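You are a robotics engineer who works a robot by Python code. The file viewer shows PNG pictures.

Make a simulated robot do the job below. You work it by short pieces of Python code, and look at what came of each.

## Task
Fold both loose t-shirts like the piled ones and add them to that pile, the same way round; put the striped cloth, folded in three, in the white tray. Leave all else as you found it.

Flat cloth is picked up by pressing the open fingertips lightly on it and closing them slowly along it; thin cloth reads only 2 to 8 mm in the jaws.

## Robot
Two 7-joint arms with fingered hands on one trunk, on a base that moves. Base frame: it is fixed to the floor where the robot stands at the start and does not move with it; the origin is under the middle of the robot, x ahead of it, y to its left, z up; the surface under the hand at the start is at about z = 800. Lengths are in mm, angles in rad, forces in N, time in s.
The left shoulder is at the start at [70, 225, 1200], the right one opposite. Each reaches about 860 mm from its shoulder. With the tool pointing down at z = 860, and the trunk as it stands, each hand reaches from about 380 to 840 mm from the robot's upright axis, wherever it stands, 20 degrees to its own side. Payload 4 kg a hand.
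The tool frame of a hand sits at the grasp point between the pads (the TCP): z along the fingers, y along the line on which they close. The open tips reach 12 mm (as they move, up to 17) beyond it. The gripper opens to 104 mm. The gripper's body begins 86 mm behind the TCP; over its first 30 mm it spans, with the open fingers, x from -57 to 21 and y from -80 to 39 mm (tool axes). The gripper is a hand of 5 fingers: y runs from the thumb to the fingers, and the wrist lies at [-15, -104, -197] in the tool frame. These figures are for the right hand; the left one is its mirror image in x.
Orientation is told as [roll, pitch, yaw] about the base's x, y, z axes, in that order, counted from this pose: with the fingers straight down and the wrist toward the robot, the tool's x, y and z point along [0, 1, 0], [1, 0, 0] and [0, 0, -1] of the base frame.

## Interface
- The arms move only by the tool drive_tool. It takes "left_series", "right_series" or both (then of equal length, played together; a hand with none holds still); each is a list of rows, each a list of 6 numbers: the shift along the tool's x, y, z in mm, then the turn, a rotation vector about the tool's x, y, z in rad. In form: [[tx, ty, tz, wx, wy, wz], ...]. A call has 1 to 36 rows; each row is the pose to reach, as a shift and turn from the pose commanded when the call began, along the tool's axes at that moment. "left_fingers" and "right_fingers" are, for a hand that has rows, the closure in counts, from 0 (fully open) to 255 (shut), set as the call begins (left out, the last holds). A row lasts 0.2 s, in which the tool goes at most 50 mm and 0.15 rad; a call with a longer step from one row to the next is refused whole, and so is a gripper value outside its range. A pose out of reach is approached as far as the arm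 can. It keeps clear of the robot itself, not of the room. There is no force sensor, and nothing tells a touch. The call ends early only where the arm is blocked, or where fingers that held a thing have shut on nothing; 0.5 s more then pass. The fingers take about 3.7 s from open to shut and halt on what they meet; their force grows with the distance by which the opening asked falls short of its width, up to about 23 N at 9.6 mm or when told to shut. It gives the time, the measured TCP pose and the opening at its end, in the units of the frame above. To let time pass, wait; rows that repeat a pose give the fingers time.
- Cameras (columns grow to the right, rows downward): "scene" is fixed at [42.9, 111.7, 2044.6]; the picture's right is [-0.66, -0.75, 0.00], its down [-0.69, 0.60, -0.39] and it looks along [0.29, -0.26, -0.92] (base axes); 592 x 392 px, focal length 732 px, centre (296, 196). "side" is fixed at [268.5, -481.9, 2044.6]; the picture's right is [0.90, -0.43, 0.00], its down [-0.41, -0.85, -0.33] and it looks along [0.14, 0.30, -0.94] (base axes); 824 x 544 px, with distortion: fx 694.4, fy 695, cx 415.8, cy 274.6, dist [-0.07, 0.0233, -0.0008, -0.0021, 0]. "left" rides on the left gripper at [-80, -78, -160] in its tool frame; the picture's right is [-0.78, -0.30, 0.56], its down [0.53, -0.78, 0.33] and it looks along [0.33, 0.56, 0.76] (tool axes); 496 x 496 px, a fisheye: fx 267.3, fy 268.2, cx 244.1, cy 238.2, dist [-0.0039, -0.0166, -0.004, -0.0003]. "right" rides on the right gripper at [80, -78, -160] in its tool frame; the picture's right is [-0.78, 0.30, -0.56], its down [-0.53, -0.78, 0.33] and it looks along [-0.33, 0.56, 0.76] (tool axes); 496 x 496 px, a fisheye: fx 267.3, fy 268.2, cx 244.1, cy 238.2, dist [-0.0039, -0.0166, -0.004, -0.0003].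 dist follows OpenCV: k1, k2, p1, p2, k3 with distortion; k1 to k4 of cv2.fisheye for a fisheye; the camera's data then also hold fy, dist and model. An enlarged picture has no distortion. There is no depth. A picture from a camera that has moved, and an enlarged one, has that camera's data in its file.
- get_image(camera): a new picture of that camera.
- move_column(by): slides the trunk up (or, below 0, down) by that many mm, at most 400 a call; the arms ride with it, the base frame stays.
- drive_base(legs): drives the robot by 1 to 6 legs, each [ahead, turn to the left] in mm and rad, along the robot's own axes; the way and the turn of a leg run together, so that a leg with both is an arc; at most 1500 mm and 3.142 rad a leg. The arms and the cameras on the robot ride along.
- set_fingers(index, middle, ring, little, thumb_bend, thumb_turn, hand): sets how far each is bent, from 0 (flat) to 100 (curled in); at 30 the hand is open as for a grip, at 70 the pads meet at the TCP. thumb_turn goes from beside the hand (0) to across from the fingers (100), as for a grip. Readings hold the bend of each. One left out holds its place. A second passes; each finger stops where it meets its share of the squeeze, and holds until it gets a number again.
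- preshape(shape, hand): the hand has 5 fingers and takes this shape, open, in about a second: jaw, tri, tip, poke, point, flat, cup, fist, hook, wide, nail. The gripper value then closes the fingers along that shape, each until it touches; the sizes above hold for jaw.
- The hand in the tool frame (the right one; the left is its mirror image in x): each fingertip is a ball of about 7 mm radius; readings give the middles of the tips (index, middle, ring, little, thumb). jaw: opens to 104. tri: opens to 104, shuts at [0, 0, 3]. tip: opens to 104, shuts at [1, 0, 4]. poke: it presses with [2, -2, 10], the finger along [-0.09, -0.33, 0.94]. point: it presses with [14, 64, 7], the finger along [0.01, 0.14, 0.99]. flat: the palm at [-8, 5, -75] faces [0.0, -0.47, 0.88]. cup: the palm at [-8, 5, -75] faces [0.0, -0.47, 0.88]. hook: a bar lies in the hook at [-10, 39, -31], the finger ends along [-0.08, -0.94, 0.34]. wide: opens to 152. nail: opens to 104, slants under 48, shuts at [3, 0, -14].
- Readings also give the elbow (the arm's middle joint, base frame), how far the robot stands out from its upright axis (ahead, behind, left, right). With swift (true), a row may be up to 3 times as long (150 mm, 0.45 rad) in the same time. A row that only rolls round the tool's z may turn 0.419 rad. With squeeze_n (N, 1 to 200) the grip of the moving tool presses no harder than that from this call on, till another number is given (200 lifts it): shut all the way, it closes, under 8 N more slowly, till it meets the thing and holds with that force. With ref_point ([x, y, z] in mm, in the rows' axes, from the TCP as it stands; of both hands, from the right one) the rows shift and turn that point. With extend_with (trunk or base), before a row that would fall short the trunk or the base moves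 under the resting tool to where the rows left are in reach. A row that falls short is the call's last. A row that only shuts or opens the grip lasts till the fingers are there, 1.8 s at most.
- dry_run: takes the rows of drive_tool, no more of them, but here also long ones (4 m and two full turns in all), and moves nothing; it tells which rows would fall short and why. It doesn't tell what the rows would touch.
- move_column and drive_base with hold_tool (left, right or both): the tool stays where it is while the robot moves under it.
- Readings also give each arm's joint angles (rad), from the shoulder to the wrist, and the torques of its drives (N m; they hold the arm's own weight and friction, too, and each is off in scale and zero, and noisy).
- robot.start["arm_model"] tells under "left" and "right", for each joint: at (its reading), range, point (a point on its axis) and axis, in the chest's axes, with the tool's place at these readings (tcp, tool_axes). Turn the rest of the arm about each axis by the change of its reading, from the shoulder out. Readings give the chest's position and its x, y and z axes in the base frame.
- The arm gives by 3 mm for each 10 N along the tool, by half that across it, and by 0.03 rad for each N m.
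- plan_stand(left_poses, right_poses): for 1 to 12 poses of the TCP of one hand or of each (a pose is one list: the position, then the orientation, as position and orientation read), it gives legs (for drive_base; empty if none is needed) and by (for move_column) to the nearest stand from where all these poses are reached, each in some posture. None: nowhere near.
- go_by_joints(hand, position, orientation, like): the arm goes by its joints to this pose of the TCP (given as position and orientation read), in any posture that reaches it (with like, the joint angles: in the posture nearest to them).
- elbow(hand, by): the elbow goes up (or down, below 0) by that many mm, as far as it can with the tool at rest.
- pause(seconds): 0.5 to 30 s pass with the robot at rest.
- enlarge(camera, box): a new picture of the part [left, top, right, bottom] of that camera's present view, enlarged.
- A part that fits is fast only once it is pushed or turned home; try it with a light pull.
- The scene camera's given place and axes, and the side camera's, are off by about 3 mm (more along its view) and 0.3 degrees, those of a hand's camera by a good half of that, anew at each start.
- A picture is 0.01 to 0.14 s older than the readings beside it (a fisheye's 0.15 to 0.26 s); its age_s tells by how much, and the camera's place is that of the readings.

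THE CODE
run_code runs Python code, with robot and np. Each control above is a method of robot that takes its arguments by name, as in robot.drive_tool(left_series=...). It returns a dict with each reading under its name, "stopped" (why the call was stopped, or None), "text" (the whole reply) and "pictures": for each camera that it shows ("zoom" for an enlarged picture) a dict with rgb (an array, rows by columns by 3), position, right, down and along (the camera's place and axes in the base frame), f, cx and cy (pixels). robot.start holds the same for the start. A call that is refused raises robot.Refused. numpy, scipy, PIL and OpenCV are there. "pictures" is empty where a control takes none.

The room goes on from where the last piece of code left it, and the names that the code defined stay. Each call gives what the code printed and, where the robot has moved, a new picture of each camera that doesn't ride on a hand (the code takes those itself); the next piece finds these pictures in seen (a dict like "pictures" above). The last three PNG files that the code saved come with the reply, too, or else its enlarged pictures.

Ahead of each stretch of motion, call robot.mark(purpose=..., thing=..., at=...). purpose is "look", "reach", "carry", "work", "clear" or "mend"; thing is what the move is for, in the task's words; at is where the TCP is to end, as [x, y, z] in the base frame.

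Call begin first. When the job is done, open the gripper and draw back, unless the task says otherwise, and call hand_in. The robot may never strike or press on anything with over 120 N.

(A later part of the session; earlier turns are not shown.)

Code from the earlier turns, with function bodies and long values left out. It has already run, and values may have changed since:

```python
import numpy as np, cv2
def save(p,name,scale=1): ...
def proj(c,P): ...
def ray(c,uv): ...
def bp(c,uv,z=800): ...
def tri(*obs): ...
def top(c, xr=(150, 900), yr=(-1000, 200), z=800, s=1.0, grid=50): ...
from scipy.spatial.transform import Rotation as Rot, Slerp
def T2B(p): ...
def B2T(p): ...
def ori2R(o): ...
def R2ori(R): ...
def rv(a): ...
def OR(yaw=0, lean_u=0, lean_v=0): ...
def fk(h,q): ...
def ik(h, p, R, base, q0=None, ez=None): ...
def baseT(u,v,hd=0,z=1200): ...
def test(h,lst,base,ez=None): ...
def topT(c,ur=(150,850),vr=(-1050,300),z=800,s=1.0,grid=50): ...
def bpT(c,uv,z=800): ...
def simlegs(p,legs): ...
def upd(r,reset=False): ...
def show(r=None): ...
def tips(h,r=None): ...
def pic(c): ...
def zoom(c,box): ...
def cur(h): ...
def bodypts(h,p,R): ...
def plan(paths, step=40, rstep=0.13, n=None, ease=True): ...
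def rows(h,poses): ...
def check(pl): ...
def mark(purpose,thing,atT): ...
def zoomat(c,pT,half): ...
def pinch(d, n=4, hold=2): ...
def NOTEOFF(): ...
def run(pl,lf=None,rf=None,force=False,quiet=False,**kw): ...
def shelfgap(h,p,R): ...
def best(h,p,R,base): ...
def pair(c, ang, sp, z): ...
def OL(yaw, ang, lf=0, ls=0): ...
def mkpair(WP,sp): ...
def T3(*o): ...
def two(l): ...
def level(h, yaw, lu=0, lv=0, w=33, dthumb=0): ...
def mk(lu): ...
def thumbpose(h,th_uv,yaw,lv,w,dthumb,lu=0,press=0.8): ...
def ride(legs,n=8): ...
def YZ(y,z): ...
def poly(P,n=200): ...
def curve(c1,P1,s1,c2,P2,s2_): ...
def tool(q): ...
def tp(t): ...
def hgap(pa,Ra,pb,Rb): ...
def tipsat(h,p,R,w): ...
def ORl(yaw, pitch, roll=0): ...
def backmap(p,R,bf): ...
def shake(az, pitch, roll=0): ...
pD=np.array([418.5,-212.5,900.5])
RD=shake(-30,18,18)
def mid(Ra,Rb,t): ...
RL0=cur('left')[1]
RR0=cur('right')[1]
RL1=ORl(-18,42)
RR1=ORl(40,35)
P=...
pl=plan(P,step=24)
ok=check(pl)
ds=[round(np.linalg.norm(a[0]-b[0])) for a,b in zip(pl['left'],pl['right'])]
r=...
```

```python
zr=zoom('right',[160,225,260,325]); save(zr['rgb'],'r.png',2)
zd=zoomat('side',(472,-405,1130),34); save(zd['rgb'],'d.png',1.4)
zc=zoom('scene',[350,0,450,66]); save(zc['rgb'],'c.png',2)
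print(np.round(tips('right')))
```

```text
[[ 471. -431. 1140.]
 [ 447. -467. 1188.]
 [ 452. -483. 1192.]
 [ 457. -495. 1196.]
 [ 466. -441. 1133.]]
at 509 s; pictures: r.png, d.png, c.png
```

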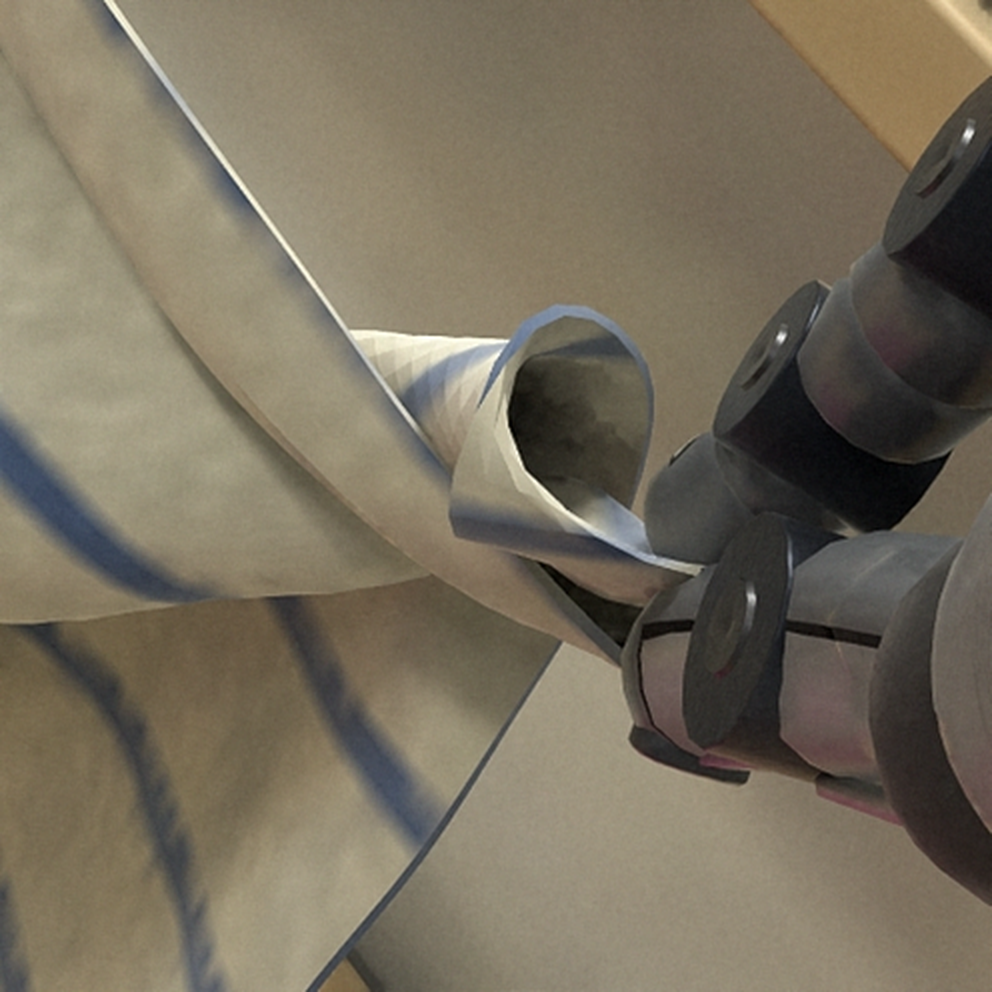

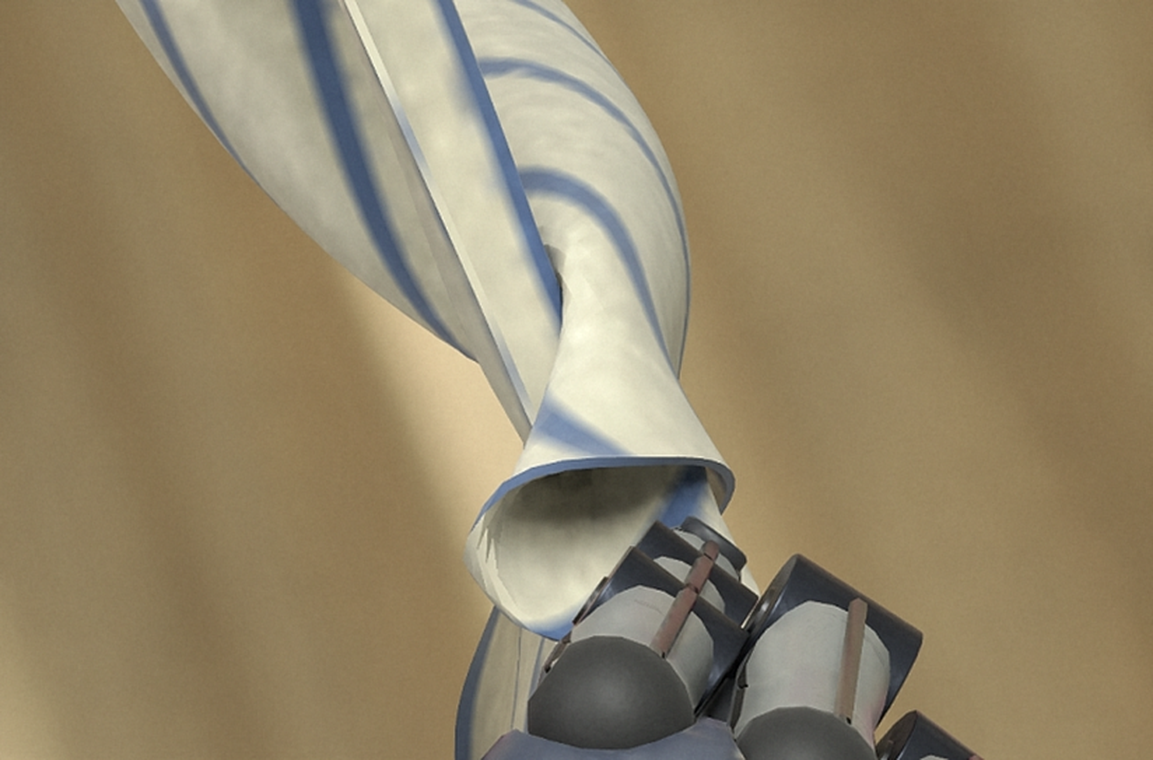

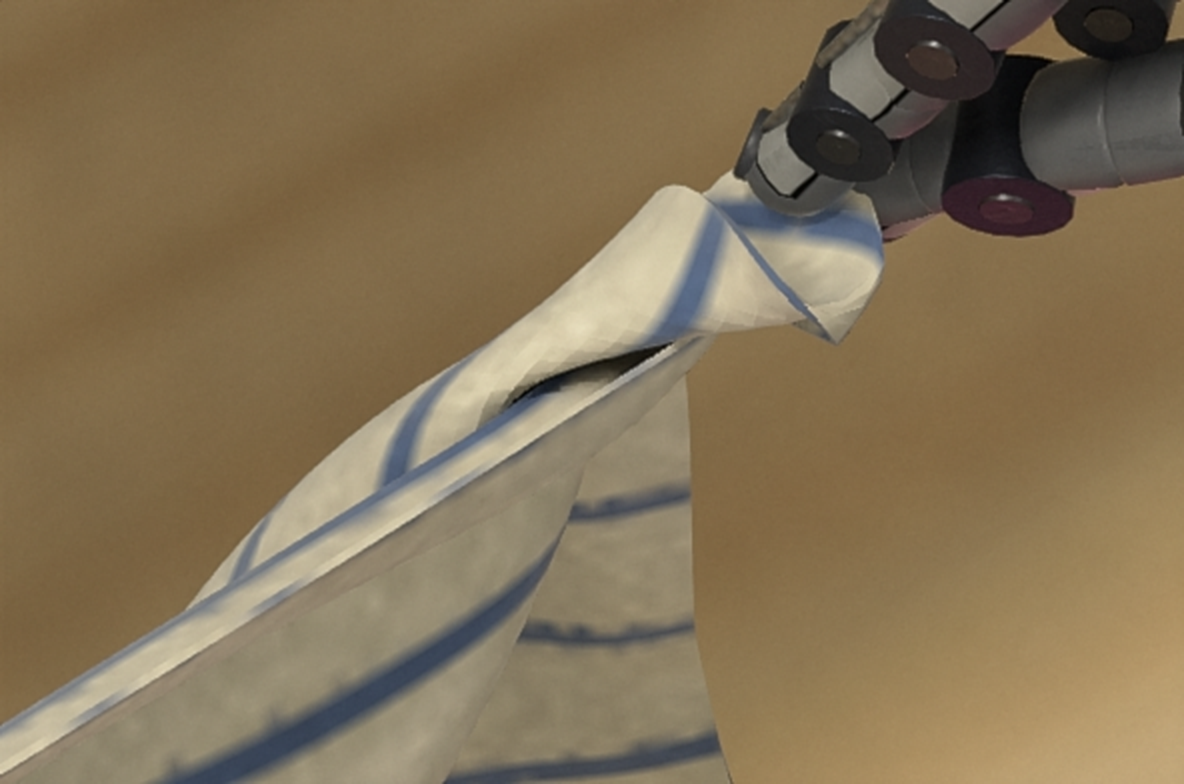

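```python
def bodypts(h,p,R):
    sx=1 if h=='right' else -1
    L=[((-15*sx,-104,-197),46),((80*sx,-78,-160),28),((-15*sx,-50,-130),45),((-15*sx,20,-80),35),((-15*sx,55,-45),20),((-45*sx,35,-50),15),((-28*sx,42,-30),12),((-11*sx,42,-25),12),((4*sx,30,-22),11)]
    return [(p+B2T(R@np.array(a)),r) for a,r in L]
for u in(520,530,540):
    print(u,[round(shelfgap('left',np.array([u,-62,1088.]),ORl(-15,k))) for k in(45,60,70,80)],[round(shelfgap('right',np.array([u,-438,1062.]),ORl(30,k))) for k in(35,45,60,70)])
l=pic('left'); rr=pic('right'); sc=zoom('scene',[180,0,450,200]); save(sc['rgb'],'c.png',2); save(l['rgb'],'l.png',2); save(rr['rgb'],'r.png',2)
```

```text
520 [5, 22, 30, 38] [-7, 3, 19, 29]
530 [-5, 12, 20, 28] [-14, -7, 9, 19]
540 [-15, 2, 10, 18] [-14, -16, -1, 10]
at 509 s; pictures: c.png, l.png, r.png
```

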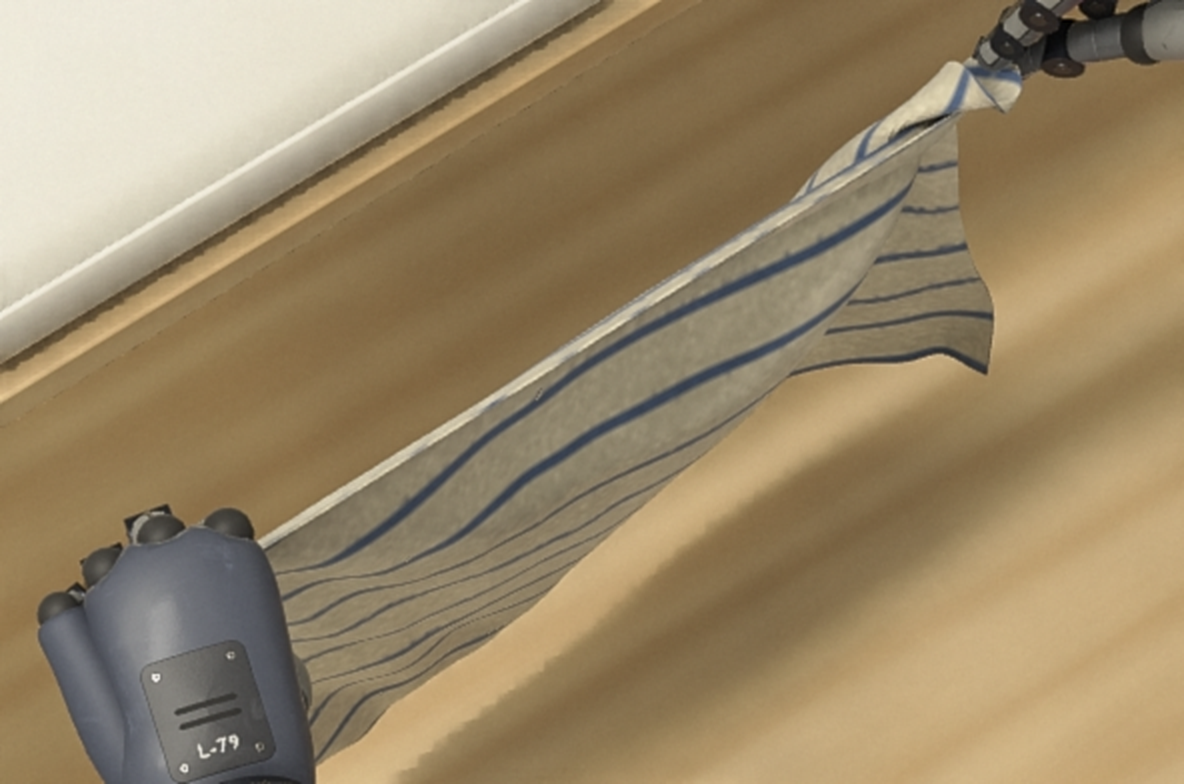

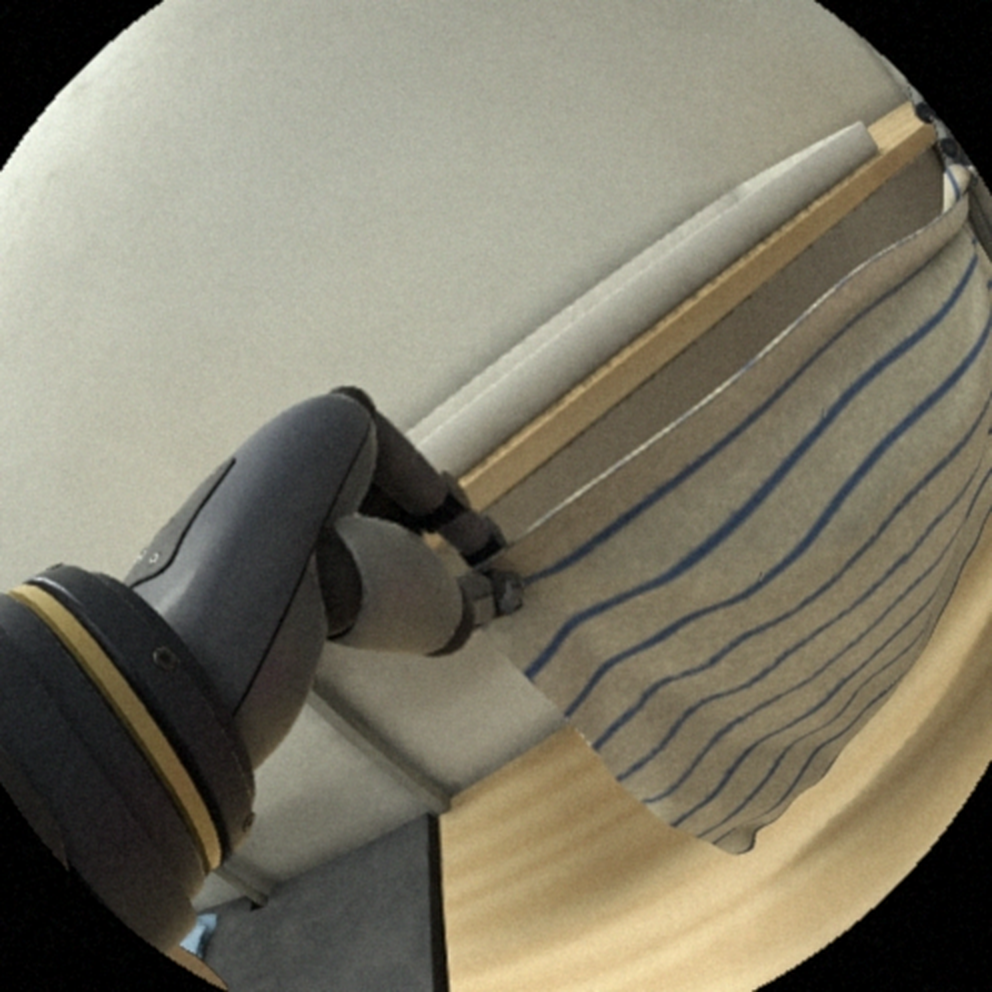

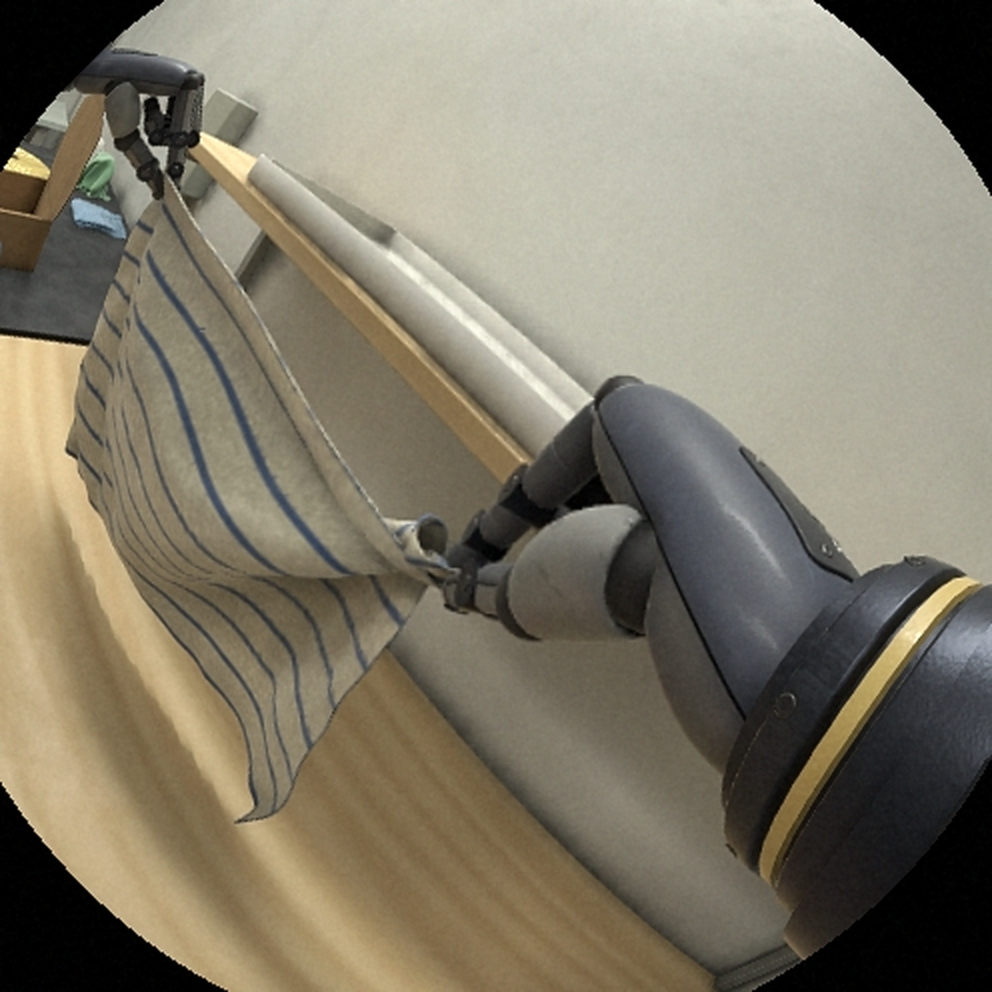

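```python
print('E',T3((l,(742,853),2),(rr,(66,452),2)),'C',T3((sc,(986,374),2),(rr,(237,822),2)))
for x in curve(rr,[(100,508),(130,575),(160,615),(200,675),(250,765)],2,l,[(755,835),(790,805),(830,765),(880,712),(920,660),(950,590),(990,505)],2): print(x)
```

```text
E (array([480.9, -57.3, 858. ]), [4.0, 4.0]) C (array([ 443. , -447.3,  929.1]), [3.0, 3.0])
(array([524.2, -88.7, 805.9]), 0.0)
(array([603.9, -83.4, 670.2]), 0.0)
(array([ 512. , -259.9,  857. ]), 0.1)
(array([ 550.8, -300.5,  805.1]), 0.1)
(array([ 711. , -342. ,  524.3]), 0.0)
at 509 s; pictures: none, as the robot has not moved
```

```python
RLs=ORl(-28,66); RRs=ORl(42,58)
P={'left':[((370,-68,1122),ORl(-24,58)),((262,-70,1098),RLs)],'right':[((370,-442,1100),ORl(42,50)),((262,-443,1056),RRs)]}
pl=plan(P,step=17); ok=check(pl)
P2={'left':[((370,-70,1000),ORl(-24,46)),((480,-70,908),ORl(-20,28)),((583,-70,820),ORl(-15,12))],
    'right':[((352,-443,974),ORl(42,44)),((442,-443,900),ORl(42,28)),((532,-442,830),ORl(42,12))]}
full=plan({h:P[h]+P2[h] for h in P},step=30); ok2=check(full)
print([round(np.linalg.norm(a[0]-b[0])) for a,b in zip(full['left'],full['right'])])
if ok and ok2:
    mark('work','striped cloth',(532,-442,830))
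    run(pl); r=robot.pause(seconds=1.0); upd(r)
    save(pic('left')['rgb'],'l.png',2); save(pic('right')['rgb'],'r.png',2)
```

```text
left 15 rows; shelf gap 71
right 15 rows; shelf gap 59
hand gap 338
every row is in reach
left 24 rows; shelf gap 77
right 24 rows; shelf gap 64
hand gap 284
every row is in reach
[376, 375, 375, 375, 375, 375, 375, 375, 376, 375, 375, 375, 374, 374, 374, 374, 375, 375, 375, 375, 375, 376, 376, 376]
t 512.1 stopped None base [ -91. -298.] -0.001 chest z 1350.4
left [ 261.6  -70.9 1098.3] dev [-0.4 -0.9  0.3] w 0.0 el [   6.  257. 1302.] q [ 0.59  1.46 -1.84  2.28 -1.84 -1.21  2.51]
right [ 260.7 -442.4 1057.3] dev [-1.3  0.6  1.3] w 0.0 el [-202. -640. 1101.] q [-0.69  0.37  0.11  2.24 -1.02  0.6   1.39]
at 514 s; pictures: scene, side, l.png, r.png
```

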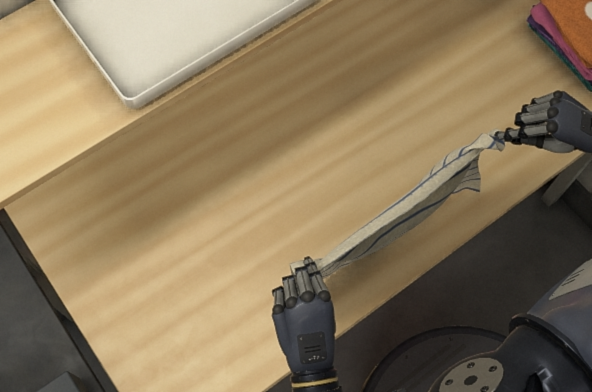

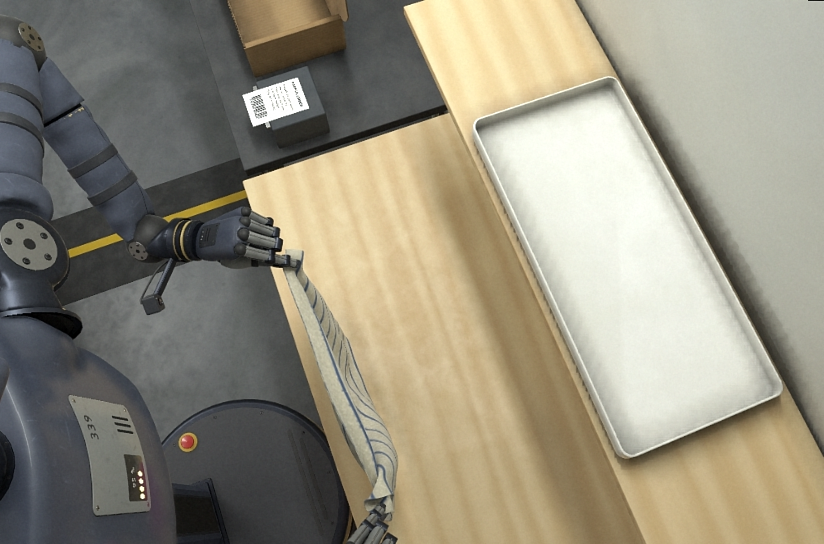

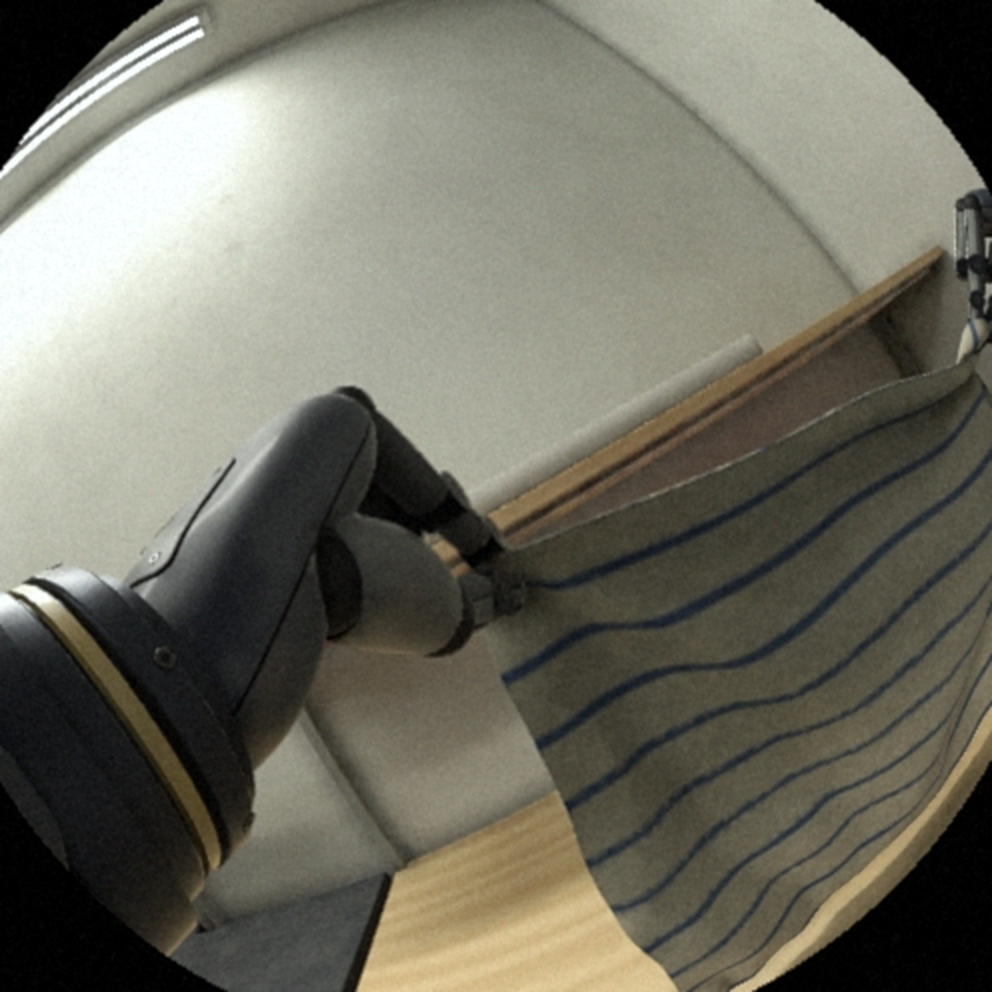

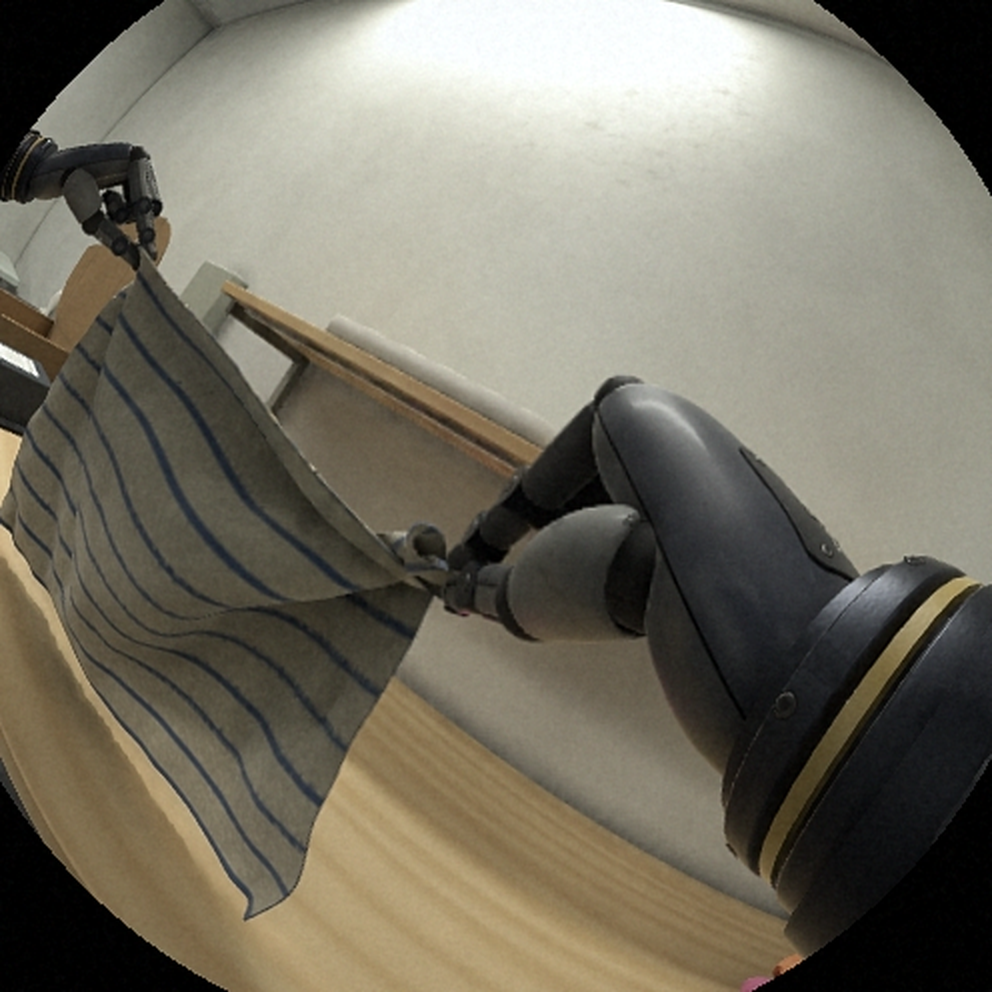

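```python
P2={'left':[((312,-70,1066),ORl(-26,58)),((395,-70,985),ORl(-23,42)),((490,-70,900),ORl(-20,26)),((583,-70,820),ORl(-15,10))],
    'right':[((308,-443,1026),ORl(42,52)),((378,-443,958),ORl(42,40)),((458,-443,890),ORl(42,24)),((532,-442,830),ORl(42,8))]}
pl=plan(P2,step=24)
if check(pl):
    run(pl)
    save(pic('left')['rgb'],'l.png',2); save(pic('right')['rgb'],'r.png',2)
    z=zoomat('side',(450,-250,803),175); save(topT(z,(220,660),(-520,20),803,2,20),'t.png',1)
```

```text
left 20 rows; shelf gap 127
right 20 rows; shelf gap 121
hand gap 278
every row is in reach
t 518.9 stopped None base [ -91. -298.] -0.001 chest z 1349.6
left [582.7 -69.1 820.6] dev [-0.3  0.9  0.6] w 0.0 el [ 252.   63. 1218.] q [ 1.16  0.46 -2.12  0.9  -0.09 -0.17  1.97]
right [ 530.5 -442.1  830. ] dev [-1.5 -0.1  0. ] w 0.0 el [ 155. -626. 1092.] q [ 0.55  0.37 -0.66  1.04 -2.05  0.67  2.46]
at 519 s; pictures: scene, side, l.png, r.png, t.png
```

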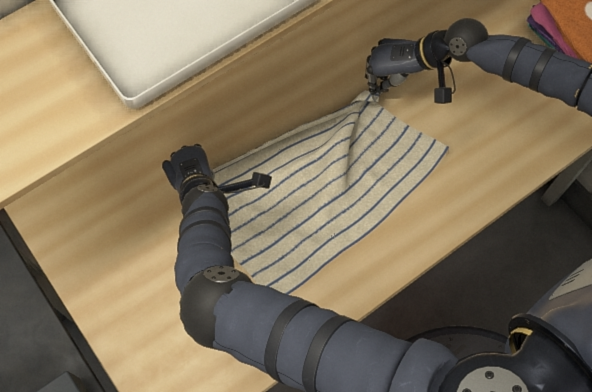

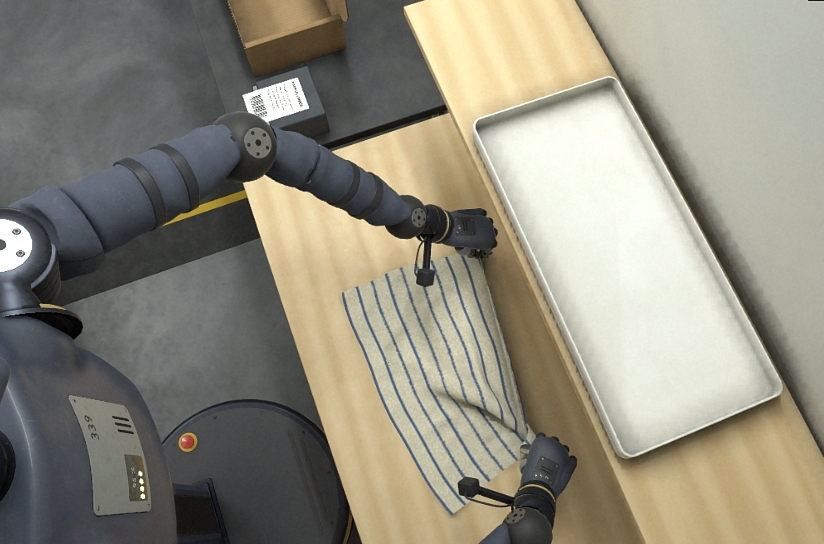

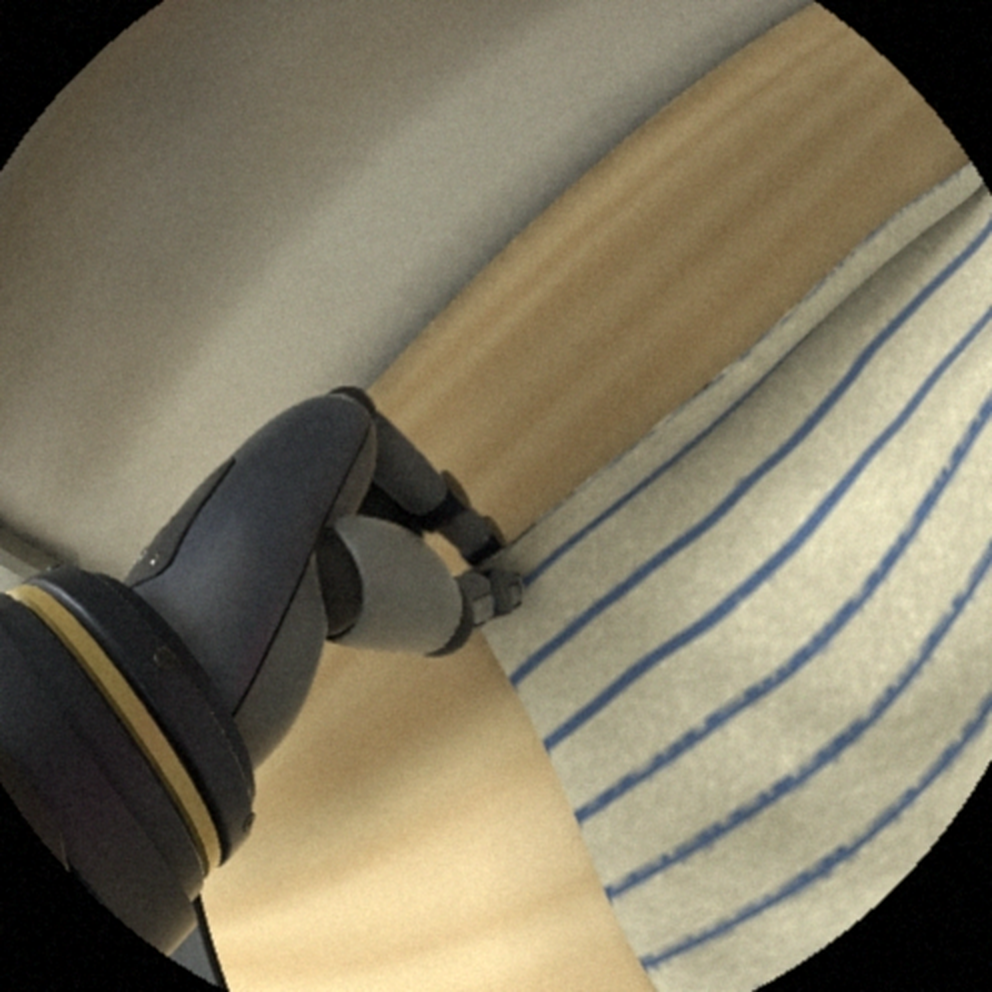

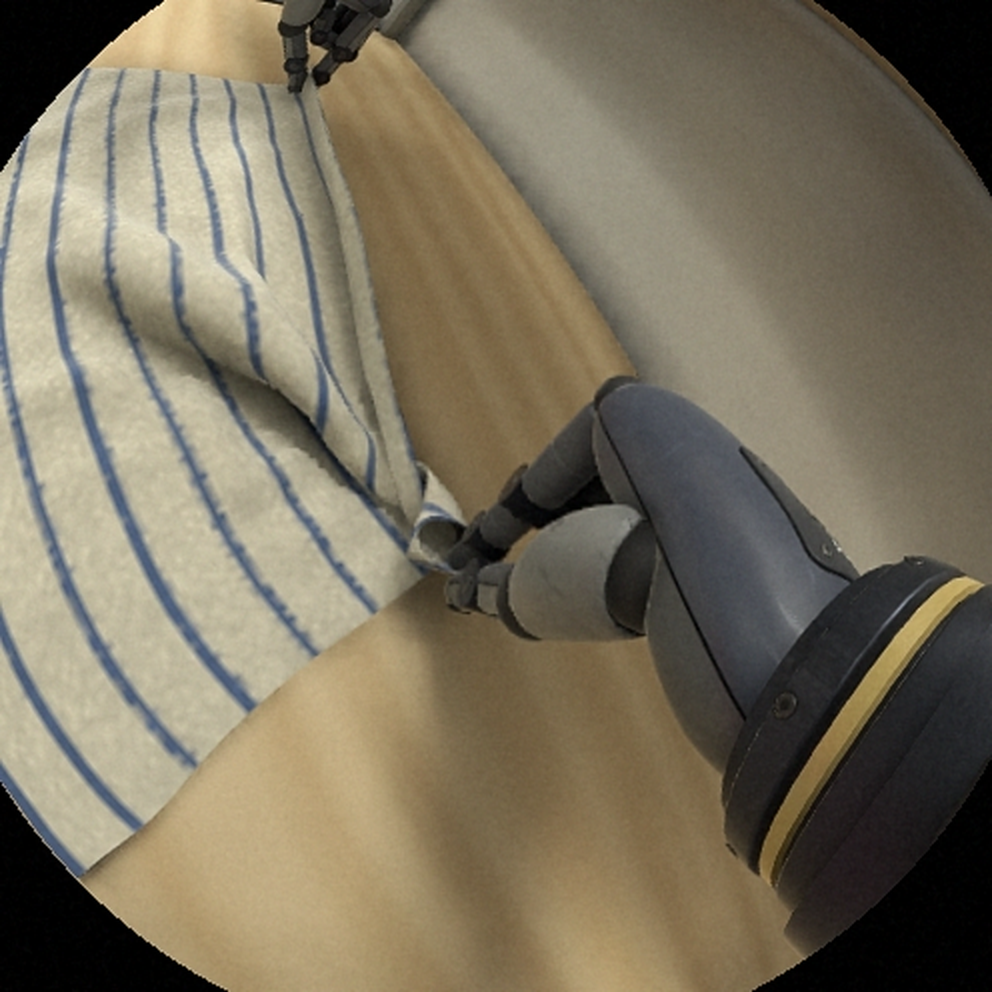

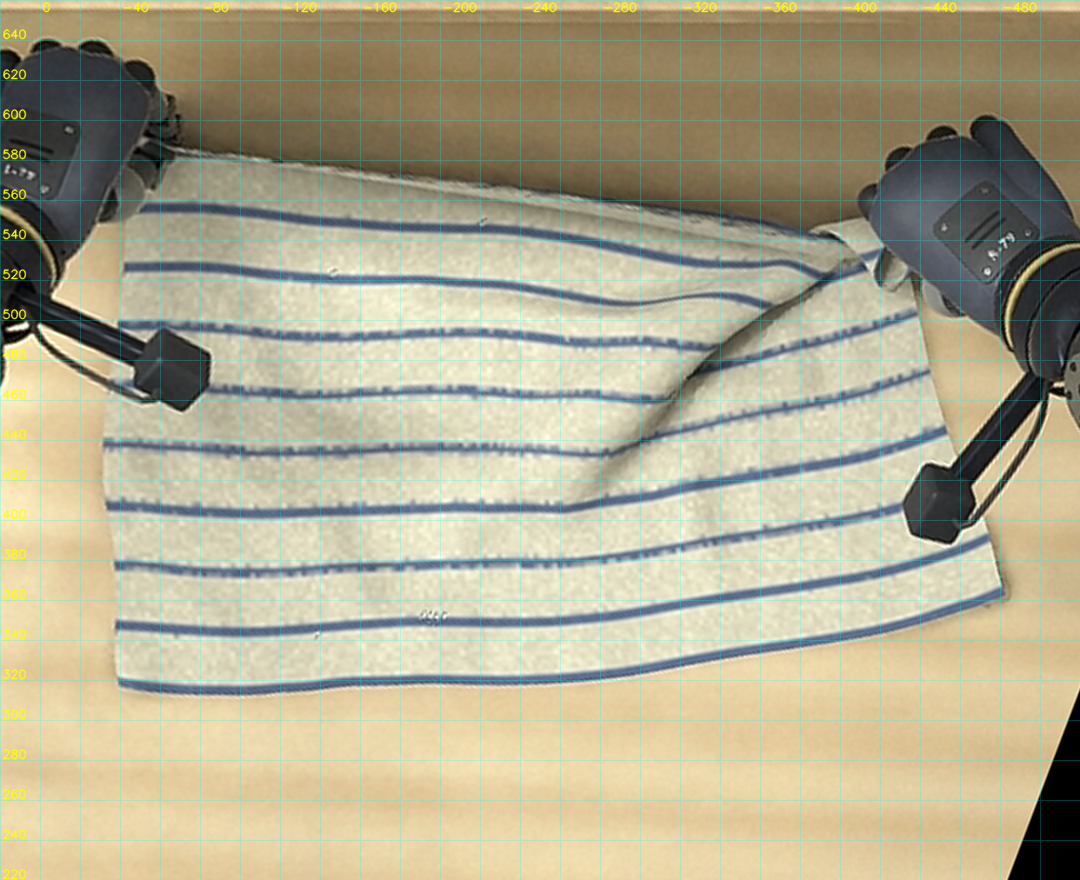

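```python
zt=zoom('side',[440,50,824,480]); save(topT(zt,(540,820),(-530,30),1190,2.2,20),'t.png',1)
za=zoom('side',[590,370,800,480]); save(za['rgb'],'a.png',1.4)
zb=zoom('side',[455,60,645,170]); save(zb['rgb'],'b.png',1.4)
```

```text
at 519 s; pictures: t.png, a.png, b.png
```

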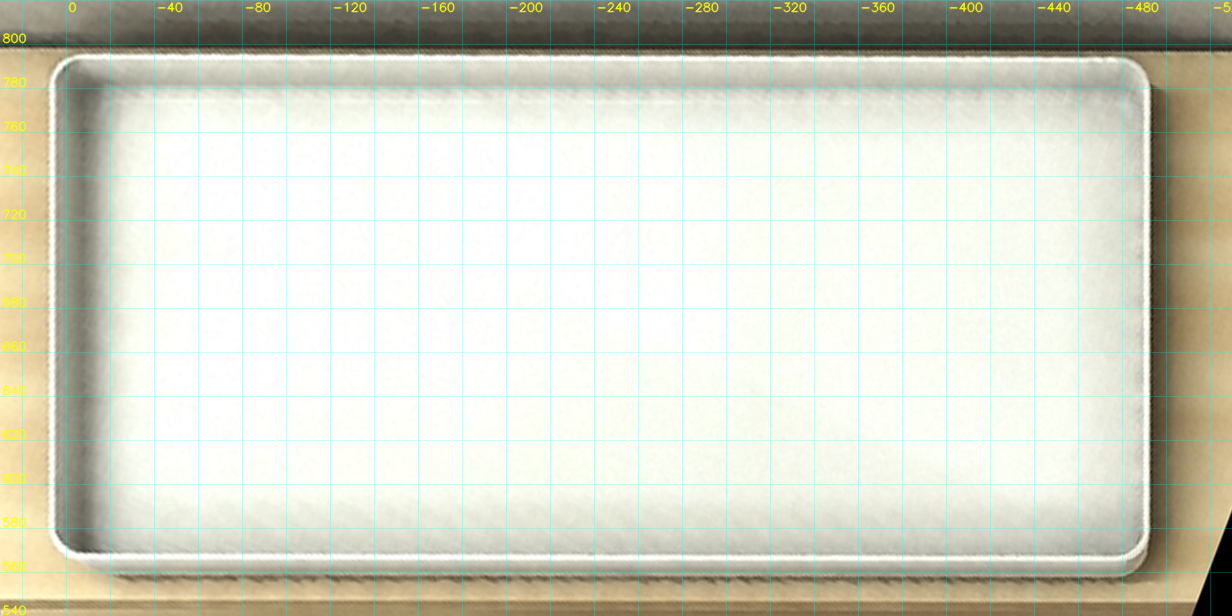

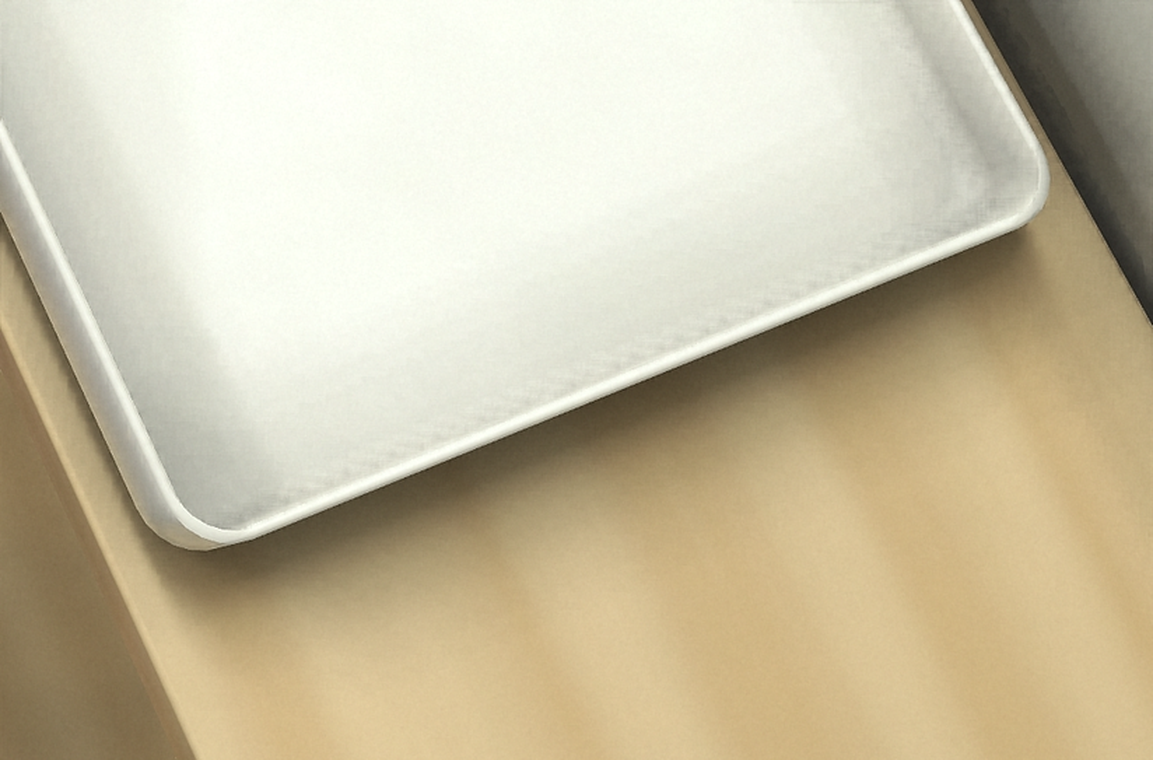

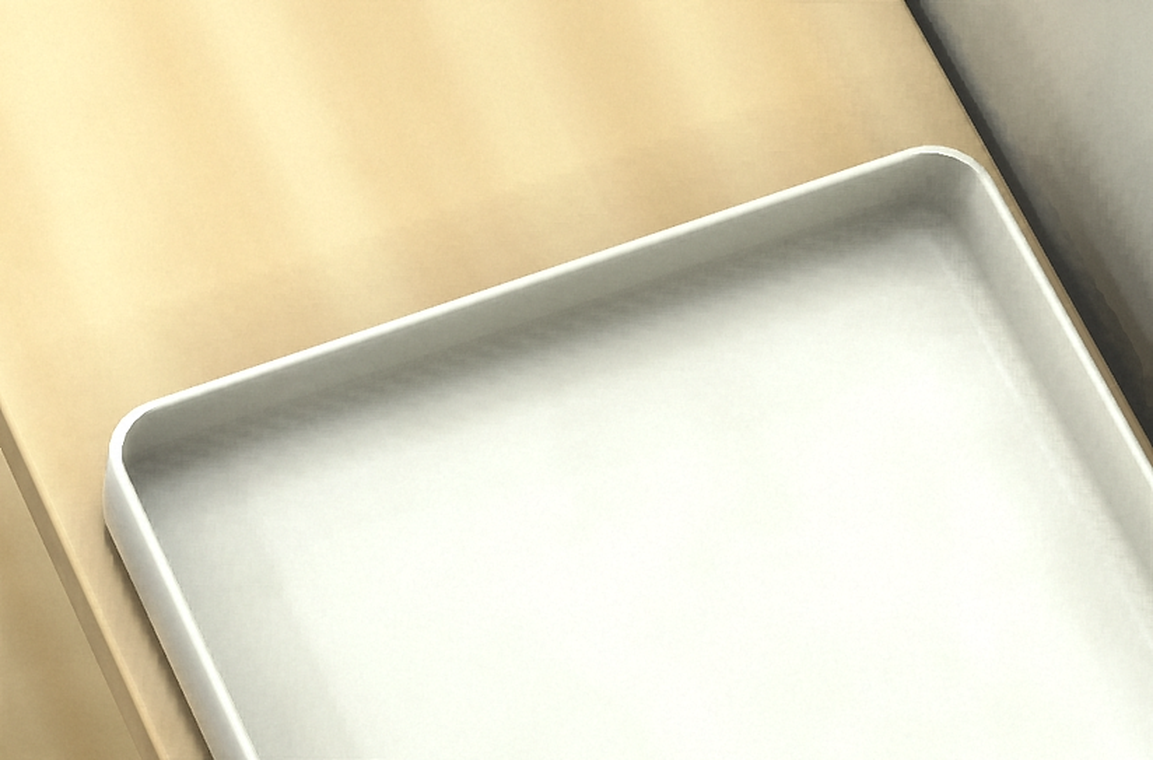

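```python
mark('mend','striped cloth',(535,-490,880))
p,R=cur('right')
pl={'right':[(p+np.array(d),R) for d in[(0,0,3),(0,0,6),(0,-2,8),(0,-6,10),(0,-14,14),(0,-26,24),(2,-38,38),(3,-46,48),(3,-48,50)]]}
if check(pl):
    run(pl,rf=180)
    save(pic('right')['rgb'],'r.png',2)
    z=zoomat('side',(450,-250,803),175); save(topT(z,(220,660),(-520,20),803,2,20),'t.png',1)
    save(zoomat('scene',(520,-400,810),45)['rgb'],'c.png',2)
```

```text
right 9 rows; shelf gap 86
every row is in reach
t 521.7 stopped None base [ -91. -298.] -0.001 chest z 1349.6
left [582.9 -68.8 820.7] dev [-0.1  1.2  0.7] w 0.0 el [ 252.   63. 1218.] q [ 1.16  0.46 -2.12  0.9  -0.09 -0.16  1.97]
right [ 533.1 -490.2  880.8] dev [-1.9 -0.2  0.8] w 32.9 el [ 148. -666. 1108.] q [ 0.56  0.5  -0.62  1.18 -2.01  0.78  2.5 ]
at 522 s; pictures: scene, side, r.png, t.png, c.png
```

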